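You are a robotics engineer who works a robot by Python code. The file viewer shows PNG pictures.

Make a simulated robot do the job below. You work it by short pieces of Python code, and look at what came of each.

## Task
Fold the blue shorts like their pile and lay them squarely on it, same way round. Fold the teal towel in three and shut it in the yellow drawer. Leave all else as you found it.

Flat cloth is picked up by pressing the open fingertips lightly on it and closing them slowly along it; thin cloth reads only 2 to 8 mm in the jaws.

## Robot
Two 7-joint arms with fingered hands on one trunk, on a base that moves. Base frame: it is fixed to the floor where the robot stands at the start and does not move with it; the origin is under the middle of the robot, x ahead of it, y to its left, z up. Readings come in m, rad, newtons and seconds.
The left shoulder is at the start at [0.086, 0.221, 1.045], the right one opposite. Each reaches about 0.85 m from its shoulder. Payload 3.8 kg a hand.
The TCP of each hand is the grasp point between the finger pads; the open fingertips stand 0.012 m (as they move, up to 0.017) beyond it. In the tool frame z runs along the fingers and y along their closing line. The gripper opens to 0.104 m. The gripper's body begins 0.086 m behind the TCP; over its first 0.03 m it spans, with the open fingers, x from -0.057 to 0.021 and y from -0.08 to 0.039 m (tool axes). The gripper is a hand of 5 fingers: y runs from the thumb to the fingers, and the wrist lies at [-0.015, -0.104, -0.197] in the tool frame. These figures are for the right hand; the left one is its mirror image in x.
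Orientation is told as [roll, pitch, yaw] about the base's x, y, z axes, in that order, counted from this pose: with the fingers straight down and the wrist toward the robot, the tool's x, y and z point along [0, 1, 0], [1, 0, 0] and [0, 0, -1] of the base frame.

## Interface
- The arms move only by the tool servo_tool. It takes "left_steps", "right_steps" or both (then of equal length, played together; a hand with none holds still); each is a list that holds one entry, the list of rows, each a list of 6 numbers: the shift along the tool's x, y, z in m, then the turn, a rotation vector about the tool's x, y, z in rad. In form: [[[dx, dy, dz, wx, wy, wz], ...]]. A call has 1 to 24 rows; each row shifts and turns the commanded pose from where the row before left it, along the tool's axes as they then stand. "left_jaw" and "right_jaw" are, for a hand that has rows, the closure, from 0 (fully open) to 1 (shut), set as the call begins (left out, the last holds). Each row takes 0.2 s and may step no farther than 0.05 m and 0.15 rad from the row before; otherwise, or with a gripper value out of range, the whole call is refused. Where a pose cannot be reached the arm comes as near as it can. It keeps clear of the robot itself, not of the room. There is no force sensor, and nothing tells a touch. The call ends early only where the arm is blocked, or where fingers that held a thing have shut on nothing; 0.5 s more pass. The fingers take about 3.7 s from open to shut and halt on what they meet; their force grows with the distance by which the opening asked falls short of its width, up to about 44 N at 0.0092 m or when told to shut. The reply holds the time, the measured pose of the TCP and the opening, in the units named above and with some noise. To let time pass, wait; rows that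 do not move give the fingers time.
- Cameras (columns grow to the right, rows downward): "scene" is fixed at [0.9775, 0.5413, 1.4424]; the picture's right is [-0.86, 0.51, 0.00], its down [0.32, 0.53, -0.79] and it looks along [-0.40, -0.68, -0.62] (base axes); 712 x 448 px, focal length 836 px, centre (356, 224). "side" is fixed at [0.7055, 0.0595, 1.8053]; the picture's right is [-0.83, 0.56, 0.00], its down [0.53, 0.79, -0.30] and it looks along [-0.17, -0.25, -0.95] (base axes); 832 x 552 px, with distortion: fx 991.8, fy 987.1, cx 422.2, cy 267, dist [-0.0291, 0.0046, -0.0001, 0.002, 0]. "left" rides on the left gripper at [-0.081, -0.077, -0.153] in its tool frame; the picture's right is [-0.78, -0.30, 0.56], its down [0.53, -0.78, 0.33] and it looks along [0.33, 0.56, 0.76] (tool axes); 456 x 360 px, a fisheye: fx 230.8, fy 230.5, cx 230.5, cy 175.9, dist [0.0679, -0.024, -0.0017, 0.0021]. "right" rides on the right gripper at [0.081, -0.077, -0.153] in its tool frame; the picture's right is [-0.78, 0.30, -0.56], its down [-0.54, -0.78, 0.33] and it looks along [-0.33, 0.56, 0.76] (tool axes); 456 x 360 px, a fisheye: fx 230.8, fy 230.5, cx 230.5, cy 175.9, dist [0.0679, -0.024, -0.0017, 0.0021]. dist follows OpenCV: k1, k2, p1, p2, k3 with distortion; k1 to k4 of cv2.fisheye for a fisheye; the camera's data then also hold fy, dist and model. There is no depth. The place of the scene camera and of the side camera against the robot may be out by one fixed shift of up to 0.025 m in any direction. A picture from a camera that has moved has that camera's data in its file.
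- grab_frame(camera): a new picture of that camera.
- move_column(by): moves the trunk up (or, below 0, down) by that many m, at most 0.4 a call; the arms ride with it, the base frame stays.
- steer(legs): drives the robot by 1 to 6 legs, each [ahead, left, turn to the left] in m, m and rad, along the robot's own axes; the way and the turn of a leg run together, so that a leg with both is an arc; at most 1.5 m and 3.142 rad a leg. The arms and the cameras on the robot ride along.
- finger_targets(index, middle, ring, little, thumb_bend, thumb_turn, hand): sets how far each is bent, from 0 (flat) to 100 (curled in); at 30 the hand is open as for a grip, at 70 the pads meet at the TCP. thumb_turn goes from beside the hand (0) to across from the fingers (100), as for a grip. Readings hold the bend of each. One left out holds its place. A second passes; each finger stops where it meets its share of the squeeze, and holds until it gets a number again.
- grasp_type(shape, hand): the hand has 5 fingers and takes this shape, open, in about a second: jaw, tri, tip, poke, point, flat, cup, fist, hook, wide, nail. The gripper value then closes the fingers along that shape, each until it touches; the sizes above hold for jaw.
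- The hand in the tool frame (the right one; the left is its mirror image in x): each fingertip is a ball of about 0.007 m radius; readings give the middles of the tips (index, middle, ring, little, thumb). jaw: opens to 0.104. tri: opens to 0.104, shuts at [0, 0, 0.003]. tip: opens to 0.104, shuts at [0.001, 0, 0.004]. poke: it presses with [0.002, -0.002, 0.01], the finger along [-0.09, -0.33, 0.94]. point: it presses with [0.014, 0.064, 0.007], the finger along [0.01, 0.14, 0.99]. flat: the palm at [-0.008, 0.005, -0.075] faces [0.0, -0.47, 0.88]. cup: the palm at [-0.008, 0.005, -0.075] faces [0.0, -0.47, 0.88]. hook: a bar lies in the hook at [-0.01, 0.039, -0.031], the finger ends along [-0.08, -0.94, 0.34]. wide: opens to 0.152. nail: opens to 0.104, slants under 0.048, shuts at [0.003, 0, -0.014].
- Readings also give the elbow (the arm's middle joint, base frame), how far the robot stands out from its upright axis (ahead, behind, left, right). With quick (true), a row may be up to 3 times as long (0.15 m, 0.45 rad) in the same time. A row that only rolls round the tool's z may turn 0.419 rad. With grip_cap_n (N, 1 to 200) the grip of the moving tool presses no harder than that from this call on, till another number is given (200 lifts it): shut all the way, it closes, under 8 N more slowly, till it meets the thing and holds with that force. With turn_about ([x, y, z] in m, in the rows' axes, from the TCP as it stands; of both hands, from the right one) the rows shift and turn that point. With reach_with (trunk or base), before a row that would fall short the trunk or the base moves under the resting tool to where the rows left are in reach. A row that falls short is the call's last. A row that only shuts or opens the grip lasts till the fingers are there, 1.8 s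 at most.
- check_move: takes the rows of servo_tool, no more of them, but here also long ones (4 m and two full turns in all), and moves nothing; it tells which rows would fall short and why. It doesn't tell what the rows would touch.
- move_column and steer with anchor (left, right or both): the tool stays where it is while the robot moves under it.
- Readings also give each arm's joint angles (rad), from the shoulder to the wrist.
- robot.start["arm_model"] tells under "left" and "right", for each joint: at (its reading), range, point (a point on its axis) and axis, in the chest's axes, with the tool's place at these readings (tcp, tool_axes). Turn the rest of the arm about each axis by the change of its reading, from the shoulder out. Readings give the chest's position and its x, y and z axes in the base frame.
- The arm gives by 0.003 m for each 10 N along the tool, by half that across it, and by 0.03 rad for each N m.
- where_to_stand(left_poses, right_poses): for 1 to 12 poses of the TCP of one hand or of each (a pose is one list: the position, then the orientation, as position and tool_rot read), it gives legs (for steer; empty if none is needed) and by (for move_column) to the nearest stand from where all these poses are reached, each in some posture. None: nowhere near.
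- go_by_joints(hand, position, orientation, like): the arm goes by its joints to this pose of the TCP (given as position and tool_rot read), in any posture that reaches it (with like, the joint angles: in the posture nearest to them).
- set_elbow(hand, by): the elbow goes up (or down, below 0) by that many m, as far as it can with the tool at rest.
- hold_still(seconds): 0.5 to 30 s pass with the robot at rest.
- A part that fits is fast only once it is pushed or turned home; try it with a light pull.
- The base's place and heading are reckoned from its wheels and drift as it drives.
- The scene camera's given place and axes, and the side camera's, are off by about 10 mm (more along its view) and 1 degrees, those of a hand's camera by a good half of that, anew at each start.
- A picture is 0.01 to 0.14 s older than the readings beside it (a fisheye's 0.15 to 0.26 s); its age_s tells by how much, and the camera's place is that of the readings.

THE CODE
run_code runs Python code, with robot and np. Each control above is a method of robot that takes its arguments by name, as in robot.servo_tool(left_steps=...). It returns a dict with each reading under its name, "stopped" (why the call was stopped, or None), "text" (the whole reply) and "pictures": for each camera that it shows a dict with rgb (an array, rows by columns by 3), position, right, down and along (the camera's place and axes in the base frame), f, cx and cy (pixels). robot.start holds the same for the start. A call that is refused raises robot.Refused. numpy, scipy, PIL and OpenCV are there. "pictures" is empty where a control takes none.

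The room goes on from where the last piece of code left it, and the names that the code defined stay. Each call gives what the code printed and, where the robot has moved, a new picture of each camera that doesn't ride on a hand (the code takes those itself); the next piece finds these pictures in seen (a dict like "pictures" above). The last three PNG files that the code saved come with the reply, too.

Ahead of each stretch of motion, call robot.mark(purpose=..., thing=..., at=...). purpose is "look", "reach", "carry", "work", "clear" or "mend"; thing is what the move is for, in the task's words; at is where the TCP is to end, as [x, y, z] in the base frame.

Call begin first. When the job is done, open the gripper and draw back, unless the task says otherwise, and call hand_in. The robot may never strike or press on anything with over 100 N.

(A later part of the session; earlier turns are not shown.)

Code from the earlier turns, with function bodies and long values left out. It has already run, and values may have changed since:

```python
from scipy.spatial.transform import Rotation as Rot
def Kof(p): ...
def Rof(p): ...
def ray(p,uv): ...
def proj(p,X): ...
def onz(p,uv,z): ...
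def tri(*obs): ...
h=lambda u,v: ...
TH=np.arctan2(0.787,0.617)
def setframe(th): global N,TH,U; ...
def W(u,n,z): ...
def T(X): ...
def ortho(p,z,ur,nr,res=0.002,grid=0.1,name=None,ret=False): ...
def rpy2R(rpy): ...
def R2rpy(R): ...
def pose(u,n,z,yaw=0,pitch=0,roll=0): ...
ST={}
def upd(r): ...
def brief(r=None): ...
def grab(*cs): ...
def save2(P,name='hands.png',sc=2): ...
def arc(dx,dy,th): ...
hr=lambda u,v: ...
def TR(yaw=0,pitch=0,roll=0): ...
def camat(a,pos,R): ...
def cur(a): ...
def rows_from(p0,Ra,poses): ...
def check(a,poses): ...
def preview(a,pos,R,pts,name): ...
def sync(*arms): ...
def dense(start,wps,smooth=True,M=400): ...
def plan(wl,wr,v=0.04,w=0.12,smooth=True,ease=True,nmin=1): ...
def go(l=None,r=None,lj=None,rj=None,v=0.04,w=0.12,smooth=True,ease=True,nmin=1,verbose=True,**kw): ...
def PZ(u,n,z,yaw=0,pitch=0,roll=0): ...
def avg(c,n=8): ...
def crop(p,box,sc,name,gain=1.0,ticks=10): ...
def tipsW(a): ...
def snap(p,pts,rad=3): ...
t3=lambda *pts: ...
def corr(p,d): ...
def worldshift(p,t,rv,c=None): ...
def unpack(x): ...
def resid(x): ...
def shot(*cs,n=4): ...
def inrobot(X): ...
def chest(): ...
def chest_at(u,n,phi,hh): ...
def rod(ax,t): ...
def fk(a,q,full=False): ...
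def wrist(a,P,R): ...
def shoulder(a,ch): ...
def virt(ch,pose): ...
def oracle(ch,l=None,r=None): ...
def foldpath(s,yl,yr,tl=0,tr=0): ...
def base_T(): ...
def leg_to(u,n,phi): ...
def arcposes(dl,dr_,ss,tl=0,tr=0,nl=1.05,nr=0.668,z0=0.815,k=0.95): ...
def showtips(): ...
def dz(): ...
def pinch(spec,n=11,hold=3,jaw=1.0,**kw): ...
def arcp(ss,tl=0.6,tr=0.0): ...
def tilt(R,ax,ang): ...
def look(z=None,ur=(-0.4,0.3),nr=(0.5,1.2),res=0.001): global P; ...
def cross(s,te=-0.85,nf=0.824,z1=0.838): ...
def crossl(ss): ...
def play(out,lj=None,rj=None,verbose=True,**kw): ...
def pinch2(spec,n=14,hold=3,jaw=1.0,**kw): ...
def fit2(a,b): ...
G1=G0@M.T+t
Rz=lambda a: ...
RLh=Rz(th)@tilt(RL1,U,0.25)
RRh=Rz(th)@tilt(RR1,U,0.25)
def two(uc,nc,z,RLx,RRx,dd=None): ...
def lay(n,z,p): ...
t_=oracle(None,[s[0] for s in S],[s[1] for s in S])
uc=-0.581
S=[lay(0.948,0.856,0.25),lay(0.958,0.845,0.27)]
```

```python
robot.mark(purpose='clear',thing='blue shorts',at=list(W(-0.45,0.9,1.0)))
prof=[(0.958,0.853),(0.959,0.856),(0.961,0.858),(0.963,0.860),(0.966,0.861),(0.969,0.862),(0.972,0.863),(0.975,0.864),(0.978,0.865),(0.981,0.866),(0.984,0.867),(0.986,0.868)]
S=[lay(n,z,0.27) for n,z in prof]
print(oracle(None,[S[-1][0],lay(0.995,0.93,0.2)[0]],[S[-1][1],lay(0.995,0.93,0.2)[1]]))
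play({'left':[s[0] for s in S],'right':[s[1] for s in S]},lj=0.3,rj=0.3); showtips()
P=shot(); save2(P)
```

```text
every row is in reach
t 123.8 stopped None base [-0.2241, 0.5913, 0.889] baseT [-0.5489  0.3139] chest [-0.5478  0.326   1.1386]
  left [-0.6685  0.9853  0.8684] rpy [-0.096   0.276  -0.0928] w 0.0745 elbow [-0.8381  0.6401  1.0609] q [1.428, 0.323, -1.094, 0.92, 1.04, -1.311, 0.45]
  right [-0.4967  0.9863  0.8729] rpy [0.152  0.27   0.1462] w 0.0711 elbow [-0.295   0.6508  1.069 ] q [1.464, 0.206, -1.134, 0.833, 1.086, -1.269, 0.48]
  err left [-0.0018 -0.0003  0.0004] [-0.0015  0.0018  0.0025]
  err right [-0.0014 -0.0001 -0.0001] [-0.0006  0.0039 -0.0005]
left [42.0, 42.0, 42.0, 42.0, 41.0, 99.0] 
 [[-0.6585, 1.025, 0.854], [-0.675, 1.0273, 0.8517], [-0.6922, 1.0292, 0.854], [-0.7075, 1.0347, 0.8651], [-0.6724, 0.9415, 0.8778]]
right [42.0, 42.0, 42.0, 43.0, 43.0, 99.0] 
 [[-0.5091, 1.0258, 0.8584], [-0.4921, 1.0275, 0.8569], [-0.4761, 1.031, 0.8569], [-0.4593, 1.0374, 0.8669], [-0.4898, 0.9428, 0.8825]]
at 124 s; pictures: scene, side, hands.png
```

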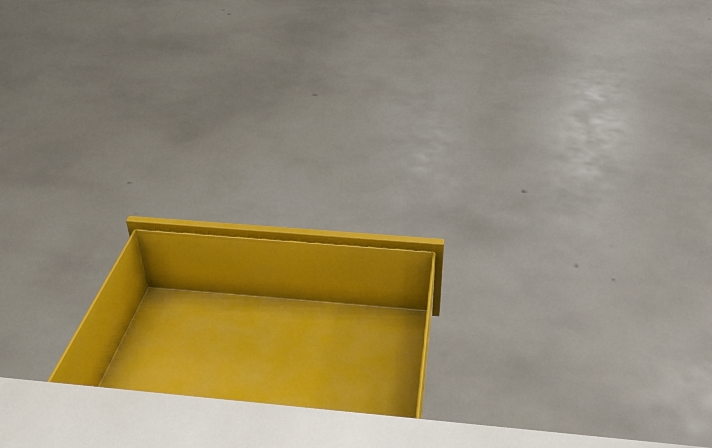

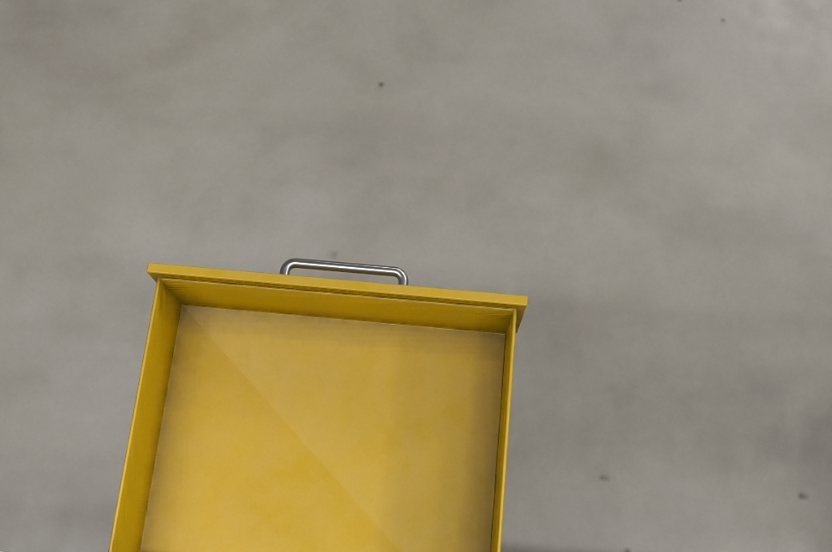

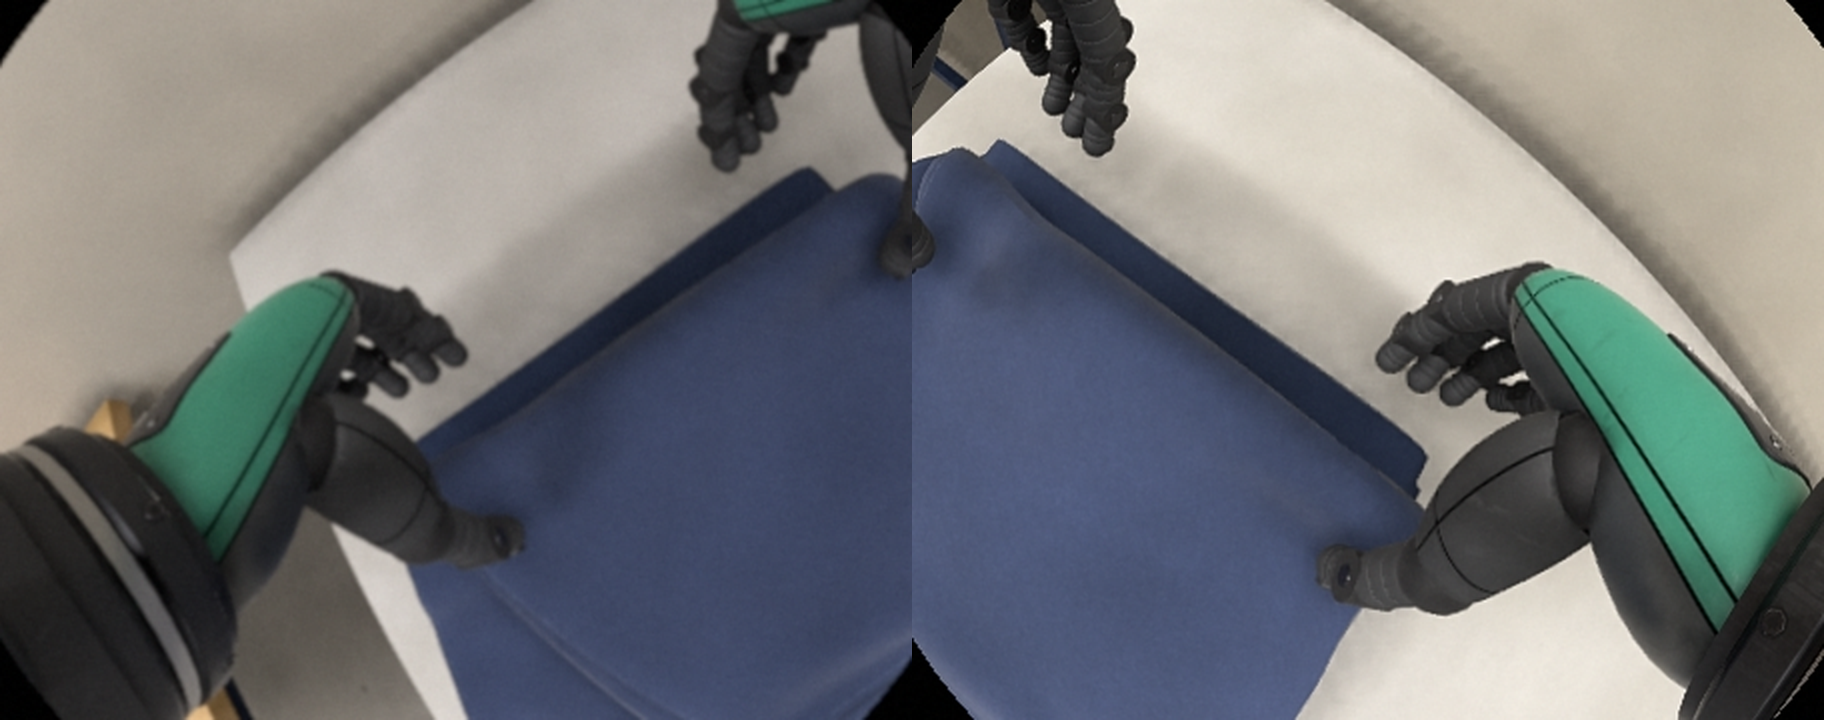

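```python
wl=[lay(0.985,0.93,0.22)[0],PZ(-0.72,0.76,1.02,-0.05,0.0)]; wr=[lay(0.985,0.93,0.22)[1],PZ(-0.42,0.76,1.02,0.1,0.0)]
t_=oracle(None,wl,wr); print(t_)
if t_.startswith('every'):
    go(l=wl,r=wr,v=0.035)
    look(z=0.84,ur=(-0.85,-0.3),nr=(0.6,1.15),res=0.0008)
```

```text
every row is in reach
t 127.3 stopped None base [-0.2241, 0.5913, 0.889] baseT [-0.5489  0.3139] chest [-0.5477  0.3257  1.1392]
  left [-0.7217  0.7594  1.0215] rpy [-0.004   0.     -0.0508] w 0.0745 elbow [-1.0162  0.5181  1.0971] q [1.384, 1.077, -0.909, 2.314, 1.114, -1.628, 1.023]
  right [-0.4208  0.7589  1.0211] rpy [0.002  0.005  0.1012] w 0.0711 elbow [-0.104   0.5555  1.1021] q [1.484, 0.955, -1.021, 2.292, 1.098, -1.658, 1.093]
  err left [-0.0017 -0.0006  0.0015] [-0.0027 -0.003  -0.0008]
  err right [-0.0008 -0.0011  0.0011] [-0.003   0.0044  0.0012]
at 127 s; pictures: scene, side, hands.png, o.png
```

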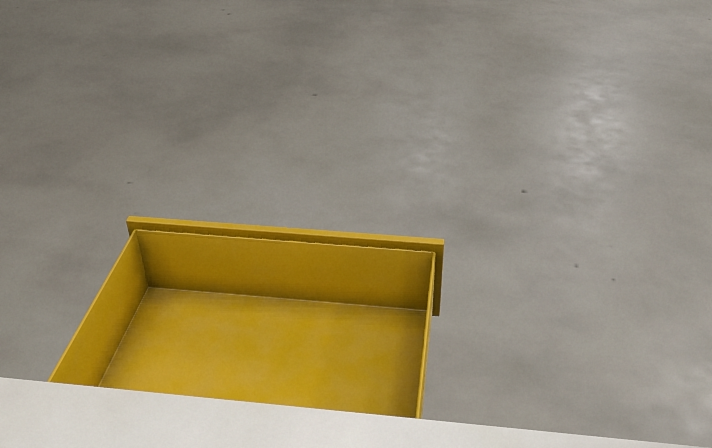

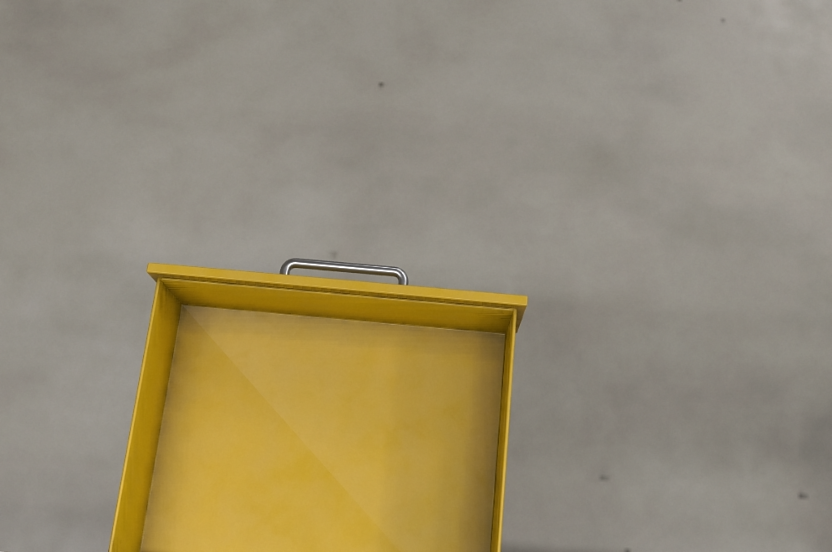

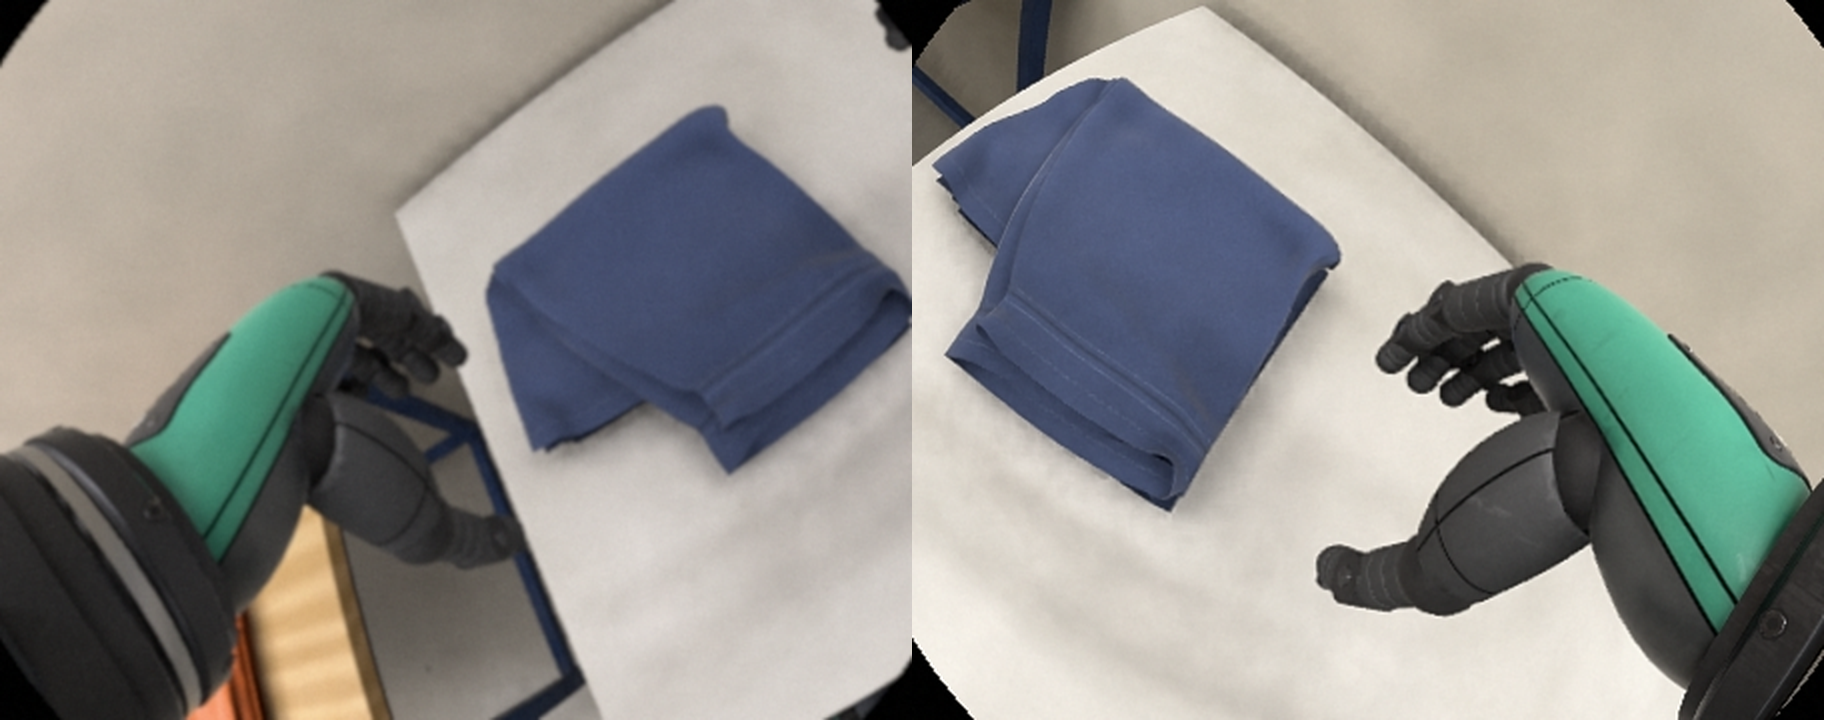

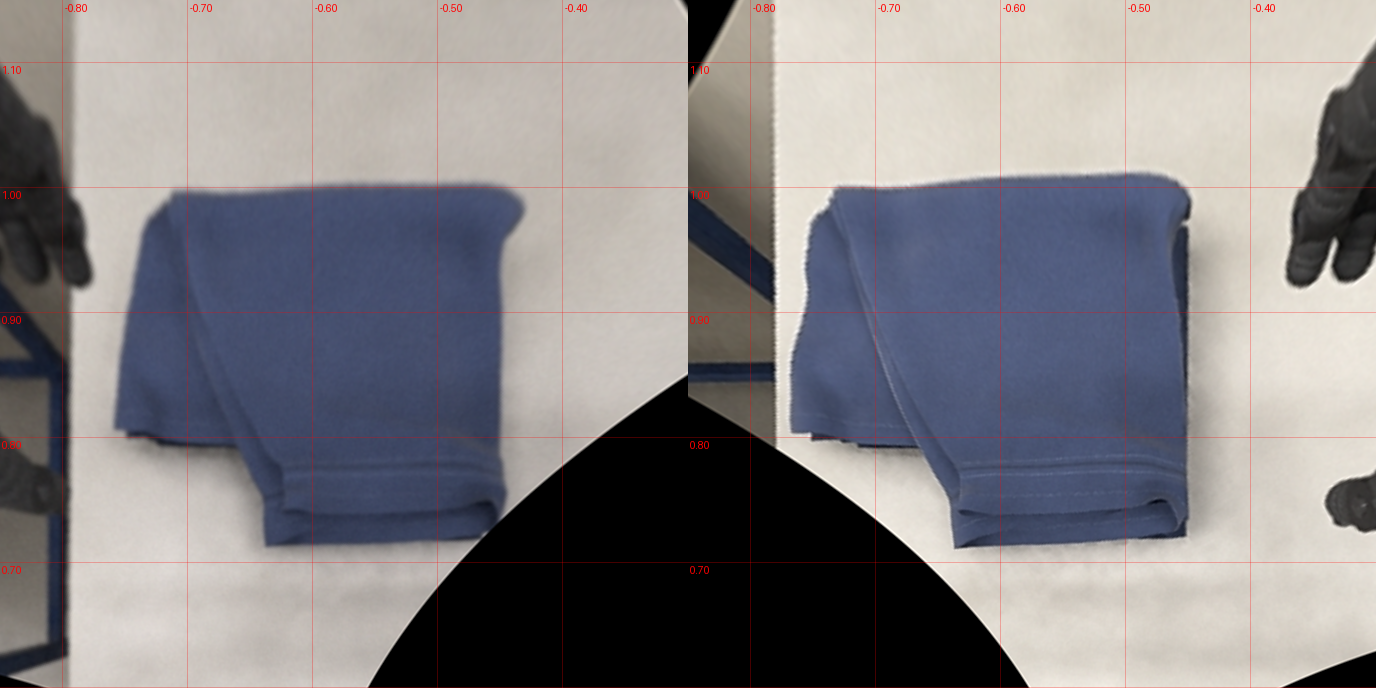

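```python
P=shot(n=10); PS=dict(P)
crop(P['right'],(0,30,110,190),7,'a.png',1.8,0); crop(P['left'],(235,120,385,245),7,'b.png',1.9,0); crop(P['right'],(100,100,230,265),6,'c.png',1.8,0)
for nm,a,b in [('far left',(495,264),(1120,79)),('hem left',(533,451),(932,165)),('waist left',(729,474),(945,354)),('waist left top',(722,432),(979,326))]:
    X,e=tri((P['left'],h(*a)),(P['right'],hr(*b))); print(nm,T(X),e)
```

```text
far left [-0.7019  0.9569  0.8811] [0.0006, 0.0006]
hem left [-0.7532  0.7996  0.8565] [0.0013, 0.0013]
waist left [-0.6374  0.7128  0.8383] [0.0006, 0.0006]
waist left top [-0.6267  0.7395  0.8509] [0.0006, 0.0006]
at 127 s; pictures: a.png, b.png, c.png
```

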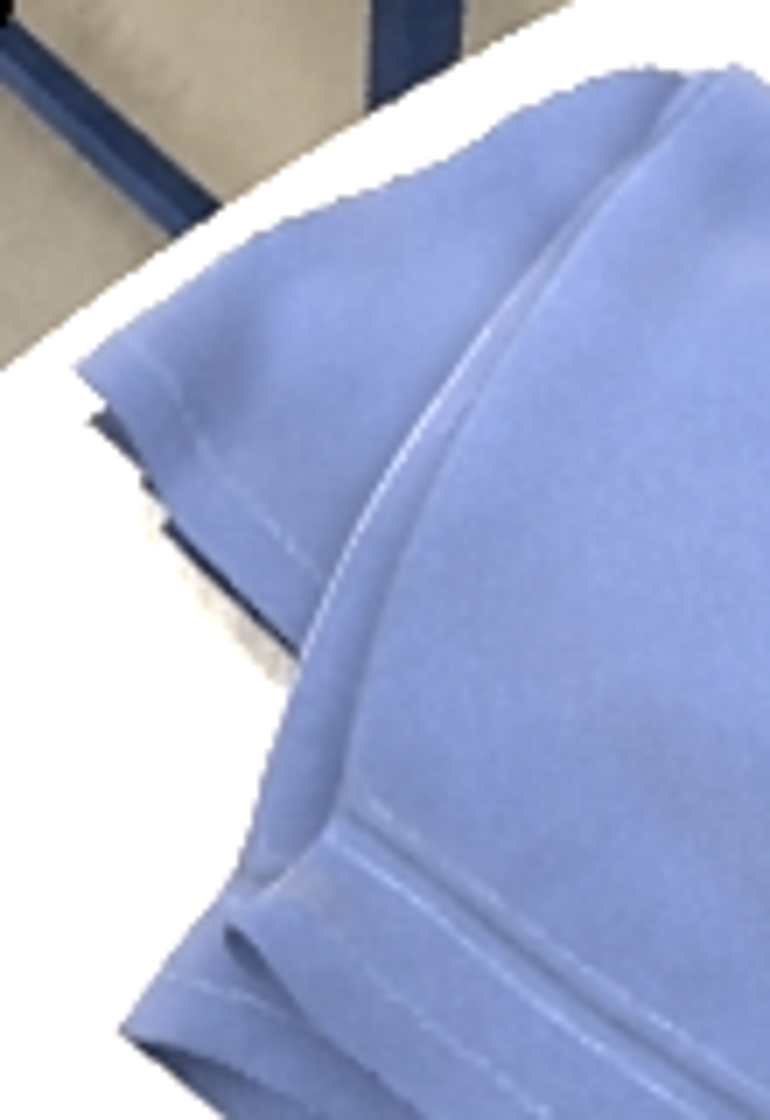

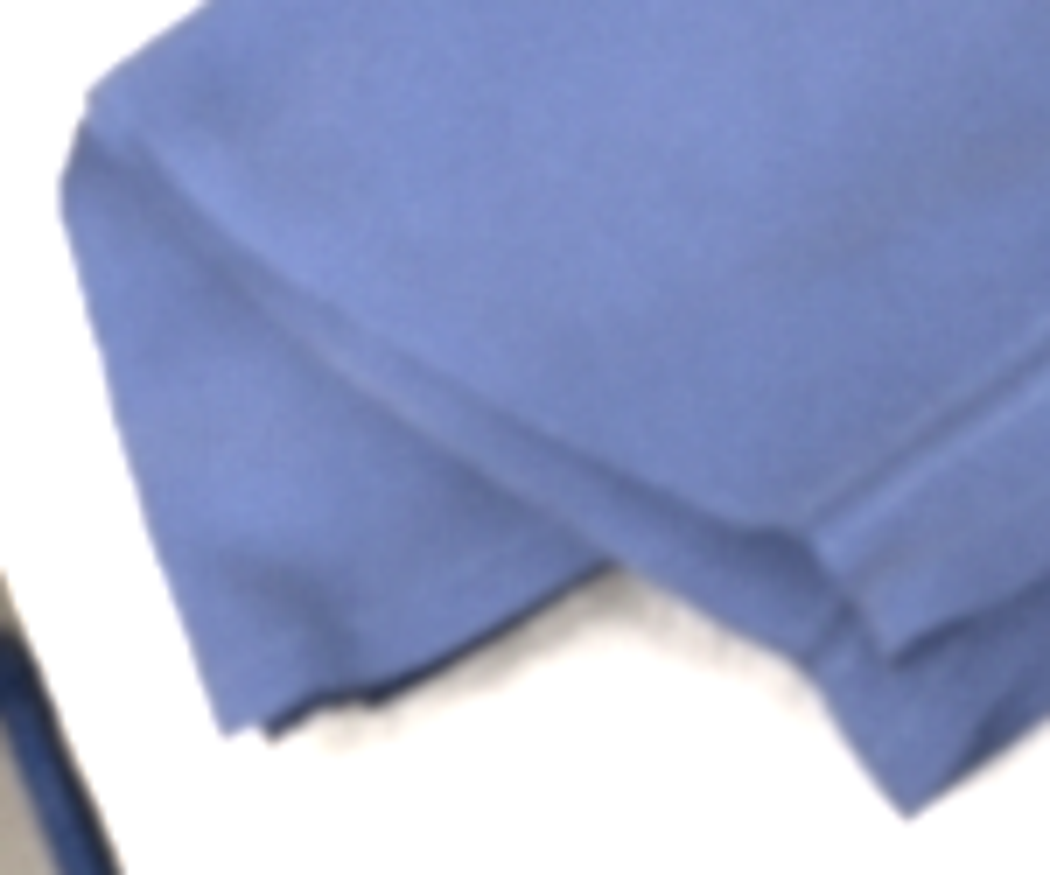

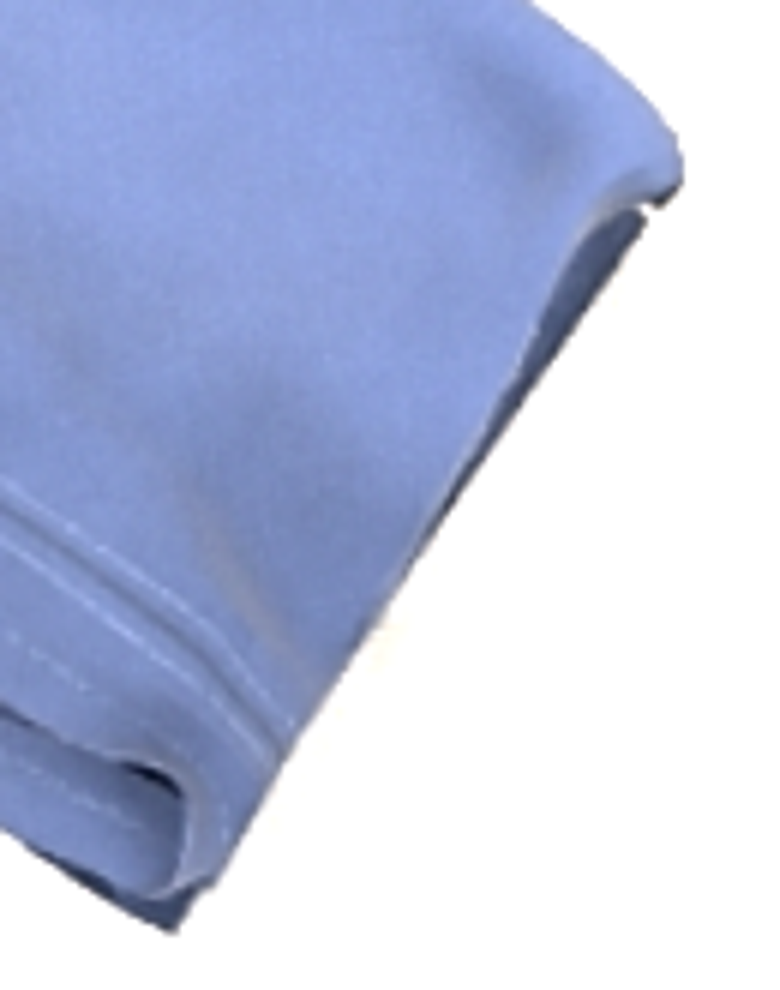

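```python
def legs_via(*stands):
    x,y,hd=ST['robot x, y, heading']; out=[]
    for u,n,phi in stands:
        p=W(u,n,0); d=Rot.from_euler('z',-hd).apply(p-[x,y,0]); out.append(arc(d[0],d[1],TH+phi-hd)); x,y,hd=p[0],p[1],TH+phi
    return out
robot.mark(purpose='reach',thing='teal towel',at=list(W(0.68,0.85,0.88)))
r=upd(robot.steer(legs=legs_via((-0.12,0.25,0.0),(0.13,0.265,-0.5)))); brief(); sync()
wl=[PZ(0.45,0.86,1.0,-0.75,0.0)]; wr=[PZ(0.74,0.66,0.99,-0.15,0.0)]
t_=oracle(None,wl,wr); print(t_)
if t_.startswith('every'):
    go(l=wl,r=wr,v=0.04)
look(z=0.82,ur=(0.42,0.92),nr=(0.5,1.05),res=0.0008)
```

```text
t 131.9 stopped None base [0.2666, 0.1097, 0.383] baseT [0.136  0.2542] chest [0.1379 0.2673 1.1392]
  left [0.1963 0.7298 1.0207] rpy [-0.007  -0.002  -0.5568] w 0.0745 elbow [-0.1754  0.6614  1.0969] q [1.384, 1.077, -0.909, 2.316, 1.112, -1.628, 1.025]
  right [0.4587 0.5847 1.0217] rpy [-0.004  -0.002  -0.4058] w 0.0711 elbow [0.6397 0.2522 1.102 ] q [1.482, 0.953, -1.025, 2.297, 1.089, -1.656, 1.094]
every row is in reach
t 134.8 stopped None base [0.2671, 0.1092, 0.383] baseT [0.1367 0.2541] chest [0.1416 0.2657 1.1398]
  left [0.4531 0.8601 0.9989] rpy [ 0.002   0.     -0.7458] w 0.0745 elbow [0.076  0.6768 1.108 ] q [1.592, 0.206, -1.114, 1.073, 0.909, -1.316, 0.531]
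  right [0.7425 0.6603 0.9878] rpy [ 0.001   0.     -0.1538] w 0.0711 elbow [0.638  0.2559 1.0931] q [1.422, 0.929, -0.935, 1.292, 1.333, -1.241, -0.087]
  err left [ 0.0031  0.0001 -0.0011] [0.002  0.0003 0.0042]
  err right [ 0.0025  0.0003 -0.0022] [ 0.0007  0.0007 -0.0038]
at 135 s; pictures: scene, side, hands.png, o.png
```

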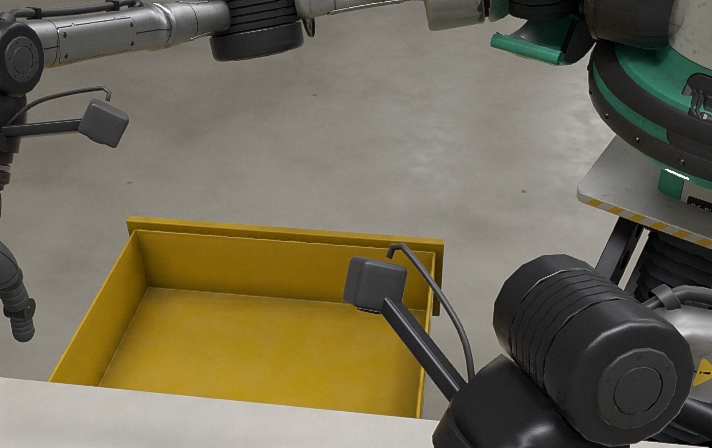

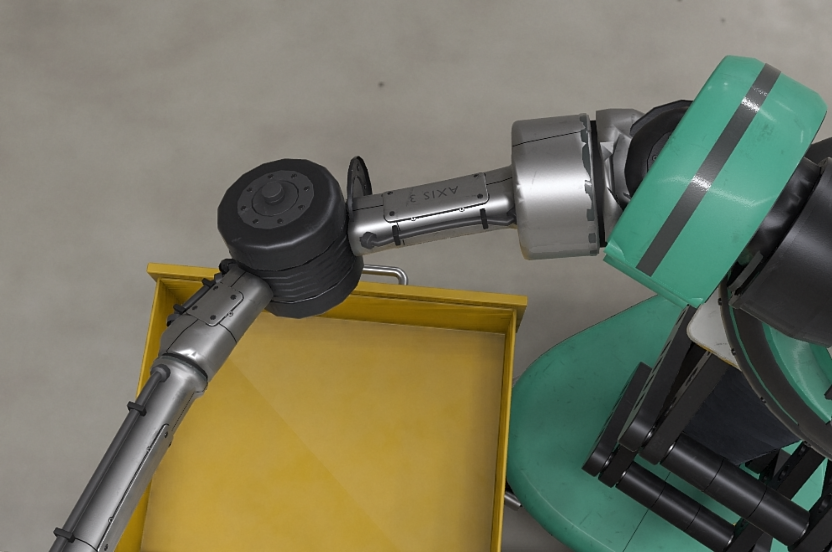

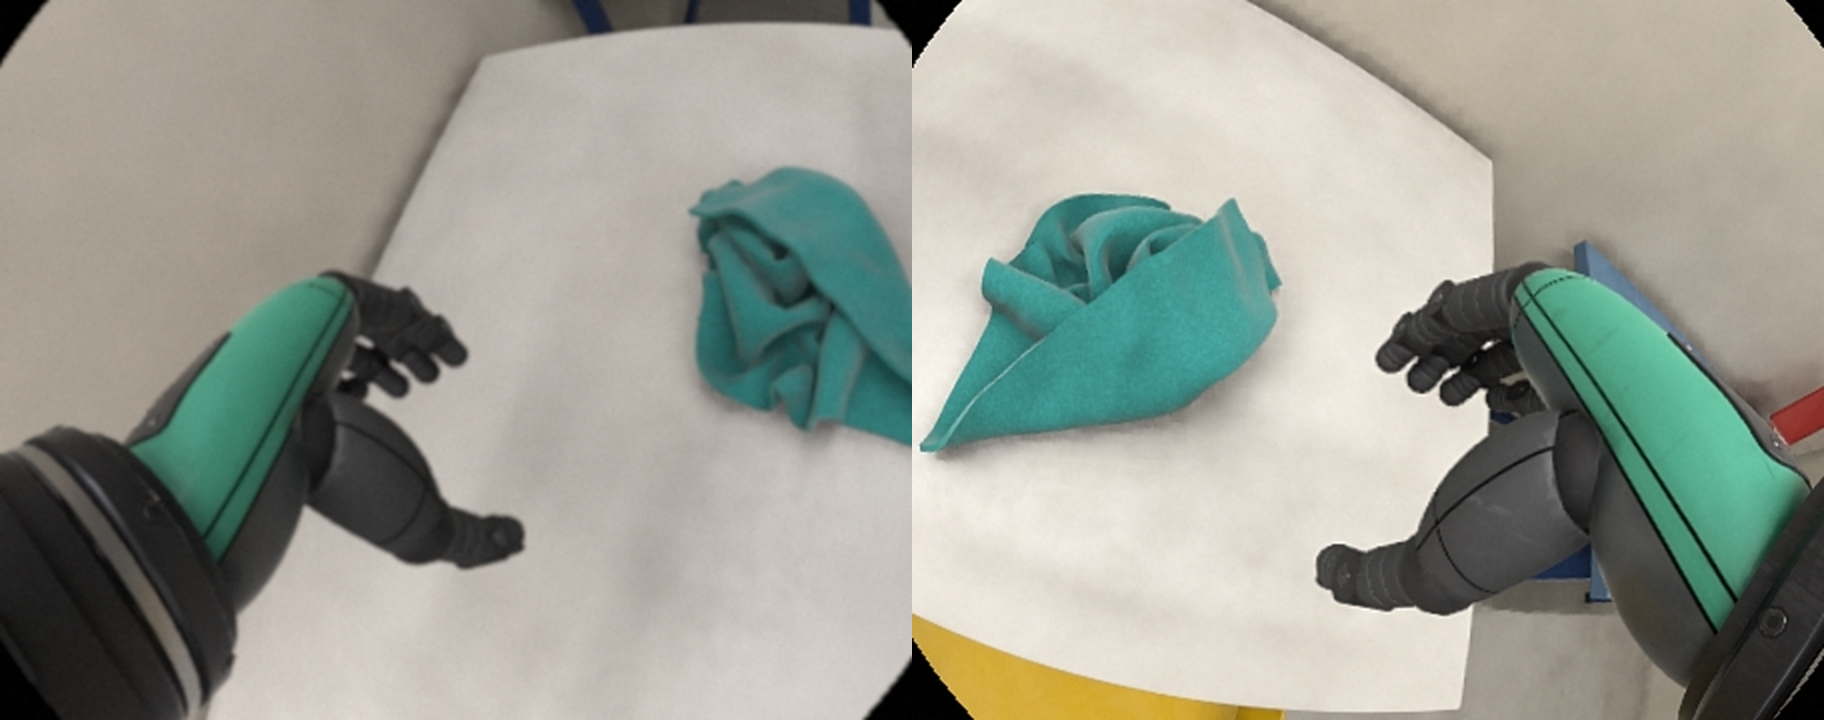

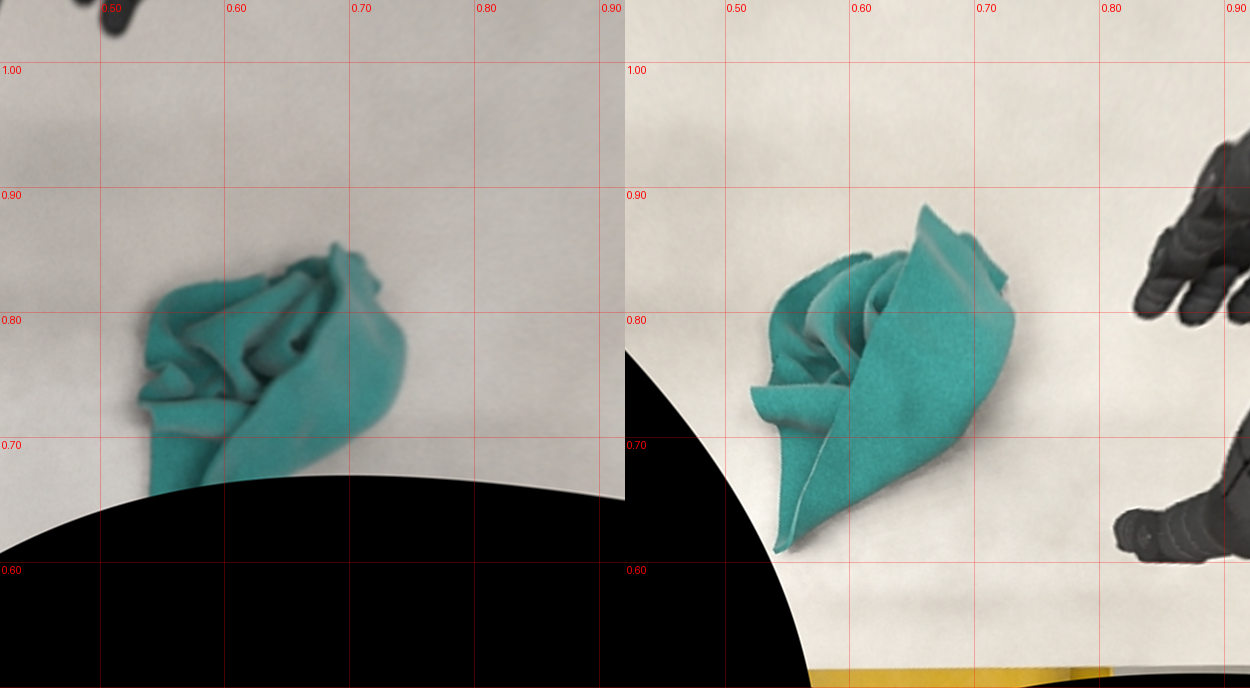

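```python
P=shot(n=12); PT=dict(P)
crop(P['right'],(0,85,200,240),6,'a.png',1.5,20); crop(P['left'],(335,72,456,230),7,'b.png',1.6,20)
X,e=tri((P['left'],h(689,209)),(P['right'],hr(1233,198))); print('tip',T(X),e)
X,e=tri((P['left'],h(742,182)),(P['right'],hr(1281,283))); print('low right',T(X),e)
X,e=tri((P['left'],h(810,420)),(P['right'],hr(990,258))); print('left ruffle',T(X),e)
print(T(onz(P['right'],[hr(1492,160),hr(1460,710),hr(930,622),hr(1200,702)],0.801)),T(onz(P['left'],[h(484,58)],0.801)))
```

```text
tip [0.6579 0.8414 0.8683] [0.0014, 0.0014]
low right [0.7199 0.8164 0.8303] [0.0051, 0.0051]
left ruffle [0.5317 0.729  0.846 ] [0.0, 0.0]
[[0.9822 1.2591 0.801 ]
 [0.9944 0.5115 0.801 ]
 [0.5734 0.5088 0.801 ]
 [0.7559 0.5093 0.801 ]] [[0.9811 1.2315 0.801 ]]
at 135 s; pictures: a.png, b.png
```

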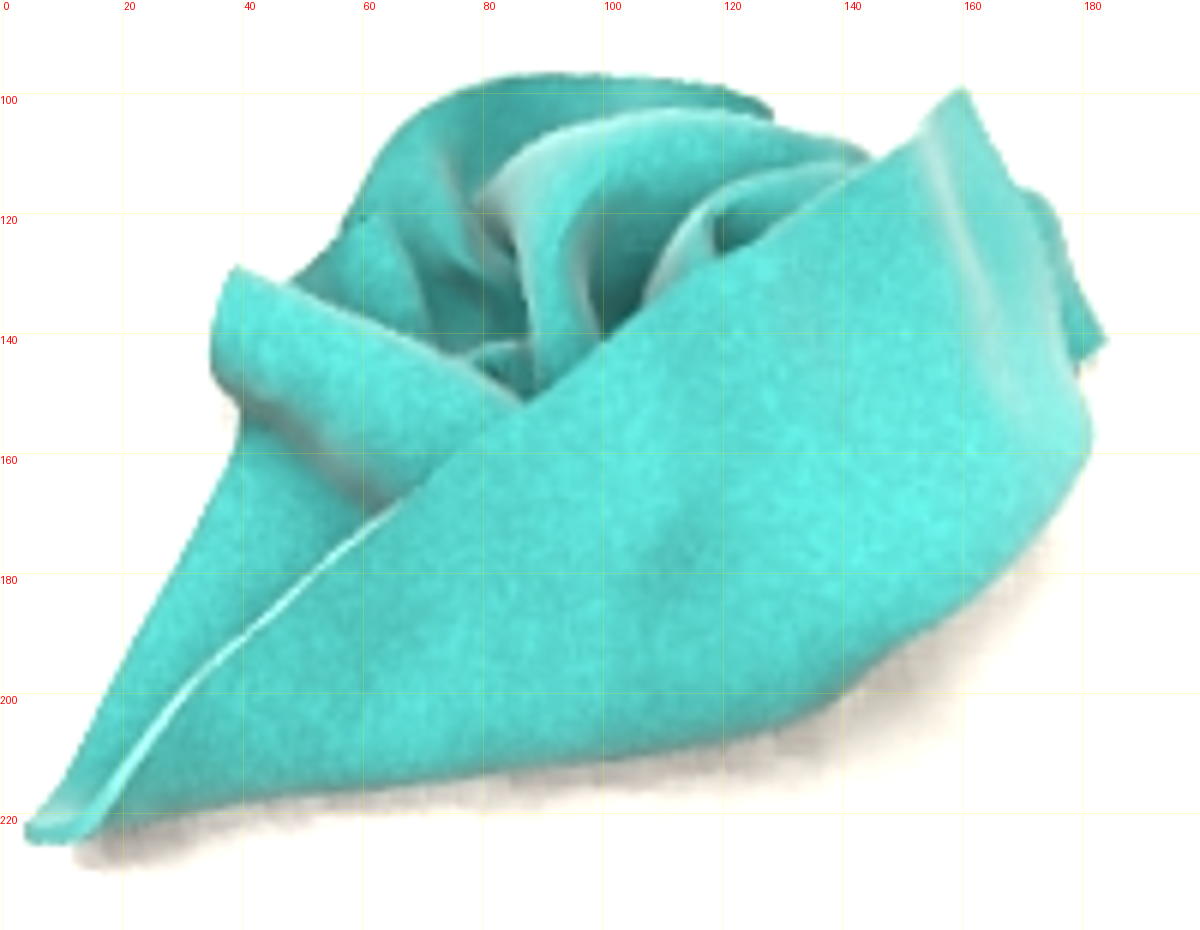

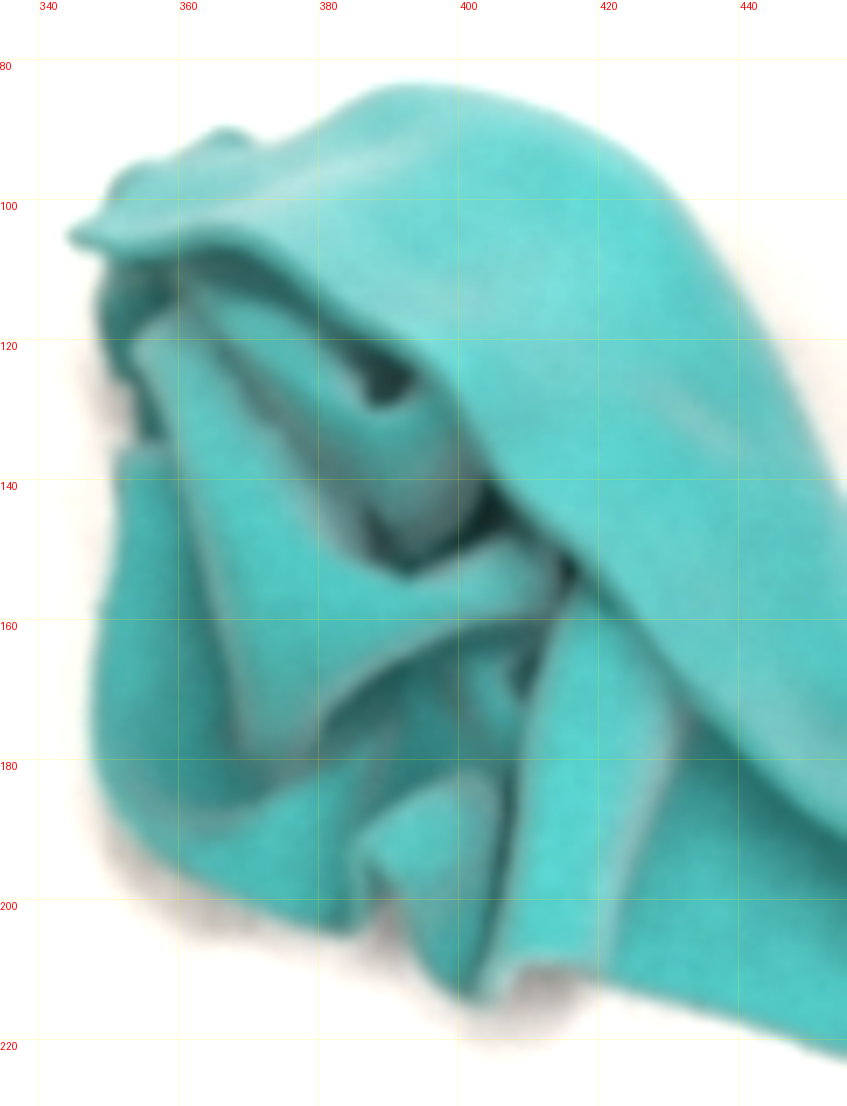

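```python
for nm,a,b in [('ridge end',(353,121),(143,110)),('right low2',(352,96),(172,116)),('ridge',(385,100),(162,145))]:
    X,e=tri((P['left'],a),(P['right'],b)); print(nm,T(X),e)
robot.mark(purpose='reach',thing='teal towel',at=list(W(0.66,0.835,0.855)))
r=upd(robot.steer(legs=legs_via((0.16,0.293,-0.25)))); brief(); sync()
RA=TR(0.15,0.15)
wr=[(W(0.662,0.835,0.915),RA)]; wl=[PZ(0.43,0.93,0.93,-0.85,-0.15)]
t_=oracle(None,wl,wr); print(t_)
if t_.startswith('every'):
    go(l=wl,r=wr,rj=0.42,v=0.03); showtips()
P=shot(n=8); save2(P)
```

```text
ridge end [0.6437 0.8279 0.8452] [0.0001, 0.0001]
right low2 [0.6863 0.8375 0.8511] [0.0011, 0.0011]
ridge [0.69   0.7862 0.8447] [0.0016, 0.0016]
t 136.5 stopped None base [0.306, 0.1253, 0.628] baseT [0.1565 0.2913] chest [0.1606 0.3077 1.1383]
  left [0.3161 0.9595 0.9987] rpy [ 0.002   0.002  -0.4978] w 0.0745 elbow [-0.0045  0.6894  1.107 ] q [1.595, 0.208, -1.112, 1.077, 0.911, -1.319, 0.531]
  right [0.6457 0.8368 0.9877] rpy [0.002  0.002  0.1022] w 0.0711 elbow [0.6456 0.4177 1.0959] q [1.45, 0.939, -0.974, 1.292, 1.361, -1.23, -0.094]
every row is in reach
t 138.5 stopped None base [0.306, 0.1253, 0.628] baseT [0.1565 0.2913] chest [0.1609 0.307  1.1383]
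  left [0.4303 0.9297 0.9303] rpy [ 0.     -0.147  -0.8488] w 0.0745 elbow [0.0501 0.6709 1.069 ] q [1.466, 0.012, -1.127, 0.92, 0.908, -0.967, 0.253]
  right [0.6623 0.8343 0.9155] rpy [-0.003   0.146   0.1502] w 0.0594 elbow [0.6302 0.4413 1.08  ] q [1.408, 0.836, -1.014, 1.087, 1.349, -1.257, -0.251]
  err left [ 0.0003 -0.0003  0.0003] [-0.0001  0.003   0.0012]
  err right [ 0.0003 -0.0007  0.0005] [ 0.0019 -0.0046  0.0007]
left [42.0, 42.0, 42.0, 42.0, 41.0, 99.0] 
 [[0.4665, 0.9535, 0.9332], [0.4565, 0.9671, 0.933], [0.4445, 0.9792, 0.9368], [0.4341, 0.9894, 0.9501], [0.3973, 0.9007, 0.9209]]
right [47.0, 47.0, 47.0, 47.0, 48.0, 100.0] 
 [[0.6513, 0.8689, 0.9062], [0.6675, 0.8718, 0.907], [0.6832, 0.875, 0.9102], [0.6971, 0.8814, 0.9214], [0.6675, 0.7967, 0.918]]
at 139 s; pictures: scene, side, hands.png
```

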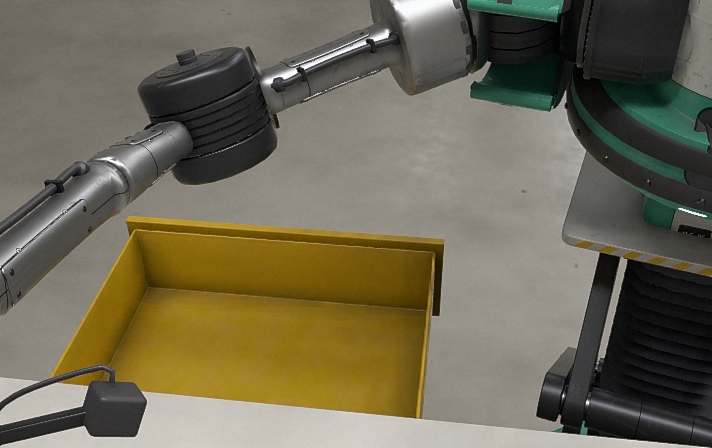

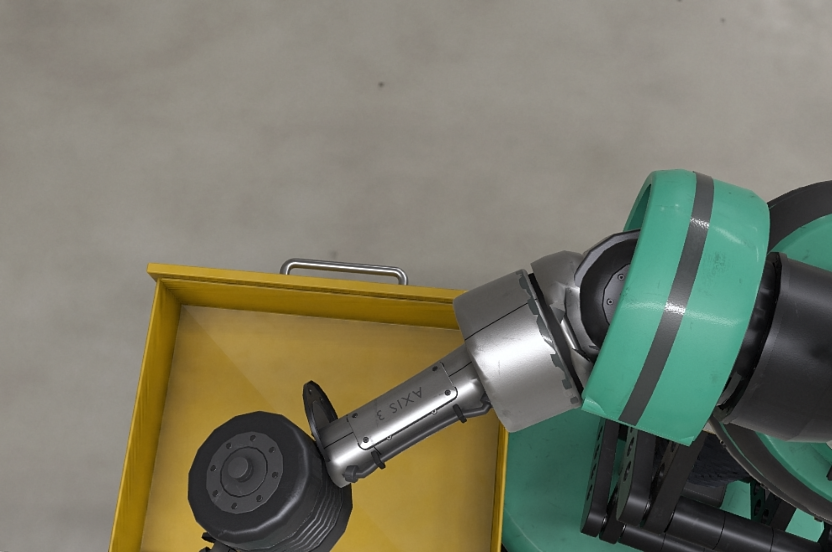

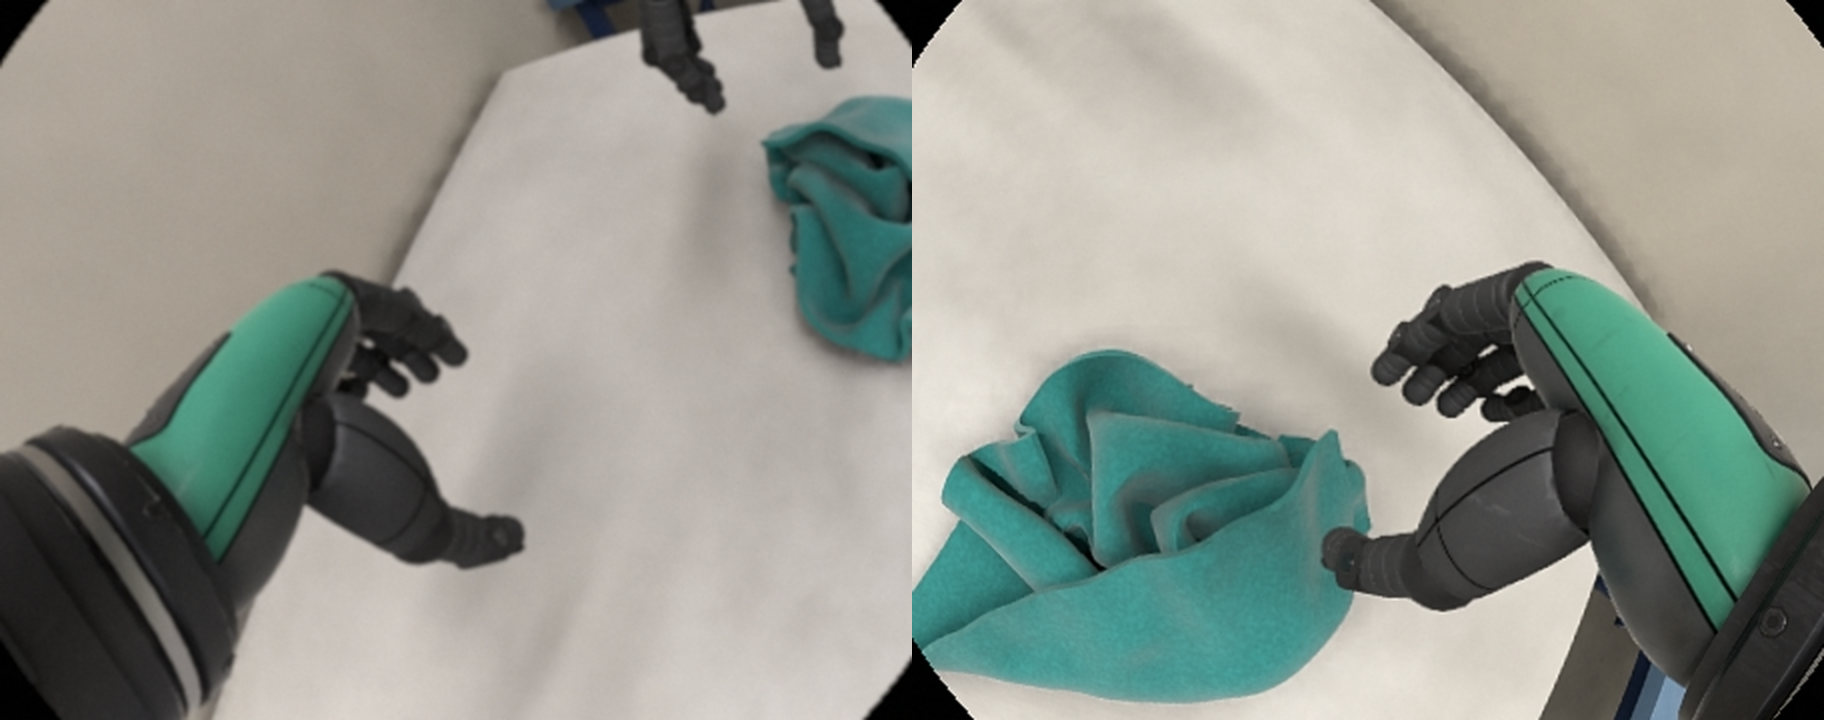

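```python
crop(P['left'],(340,25,456,130),9,'a.png',1.7,10); crop(P['right'],(160,195,250,290),10,'b.png',1.6,10)
X,e=tri((P['left'],h(762,142)),(P['right'],hr(1335,429))); print('tip',T(X),e)
print('right tips in left cam',proj(P['left'],tipsW('right')).round(1))
X,e=tri((P['left'],h(716,103)),(P['right'],hr(1388,369))); print('index',T(X),e)
X,e=tri((P['left'],h(829,55)),(P['right'],hr(1340,548))); print('thumb',T(X),e)
```

```text
tip [0.659  0.8436 0.8658] [0.0038, 0.0038]
right tips in left cam [[350.3  50.8]
 [348.7  42.9]
 [346.3  34.3]
 [339.6  22.6]
 [408.1  27.1]]
index [0.6489 0.8629 0.9082] [0.004, 0.004]
thumb [0.6652 0.7929 0.9195] [0.0033, 0.0033]
at 139 s; pictures: a.png, b.png
```

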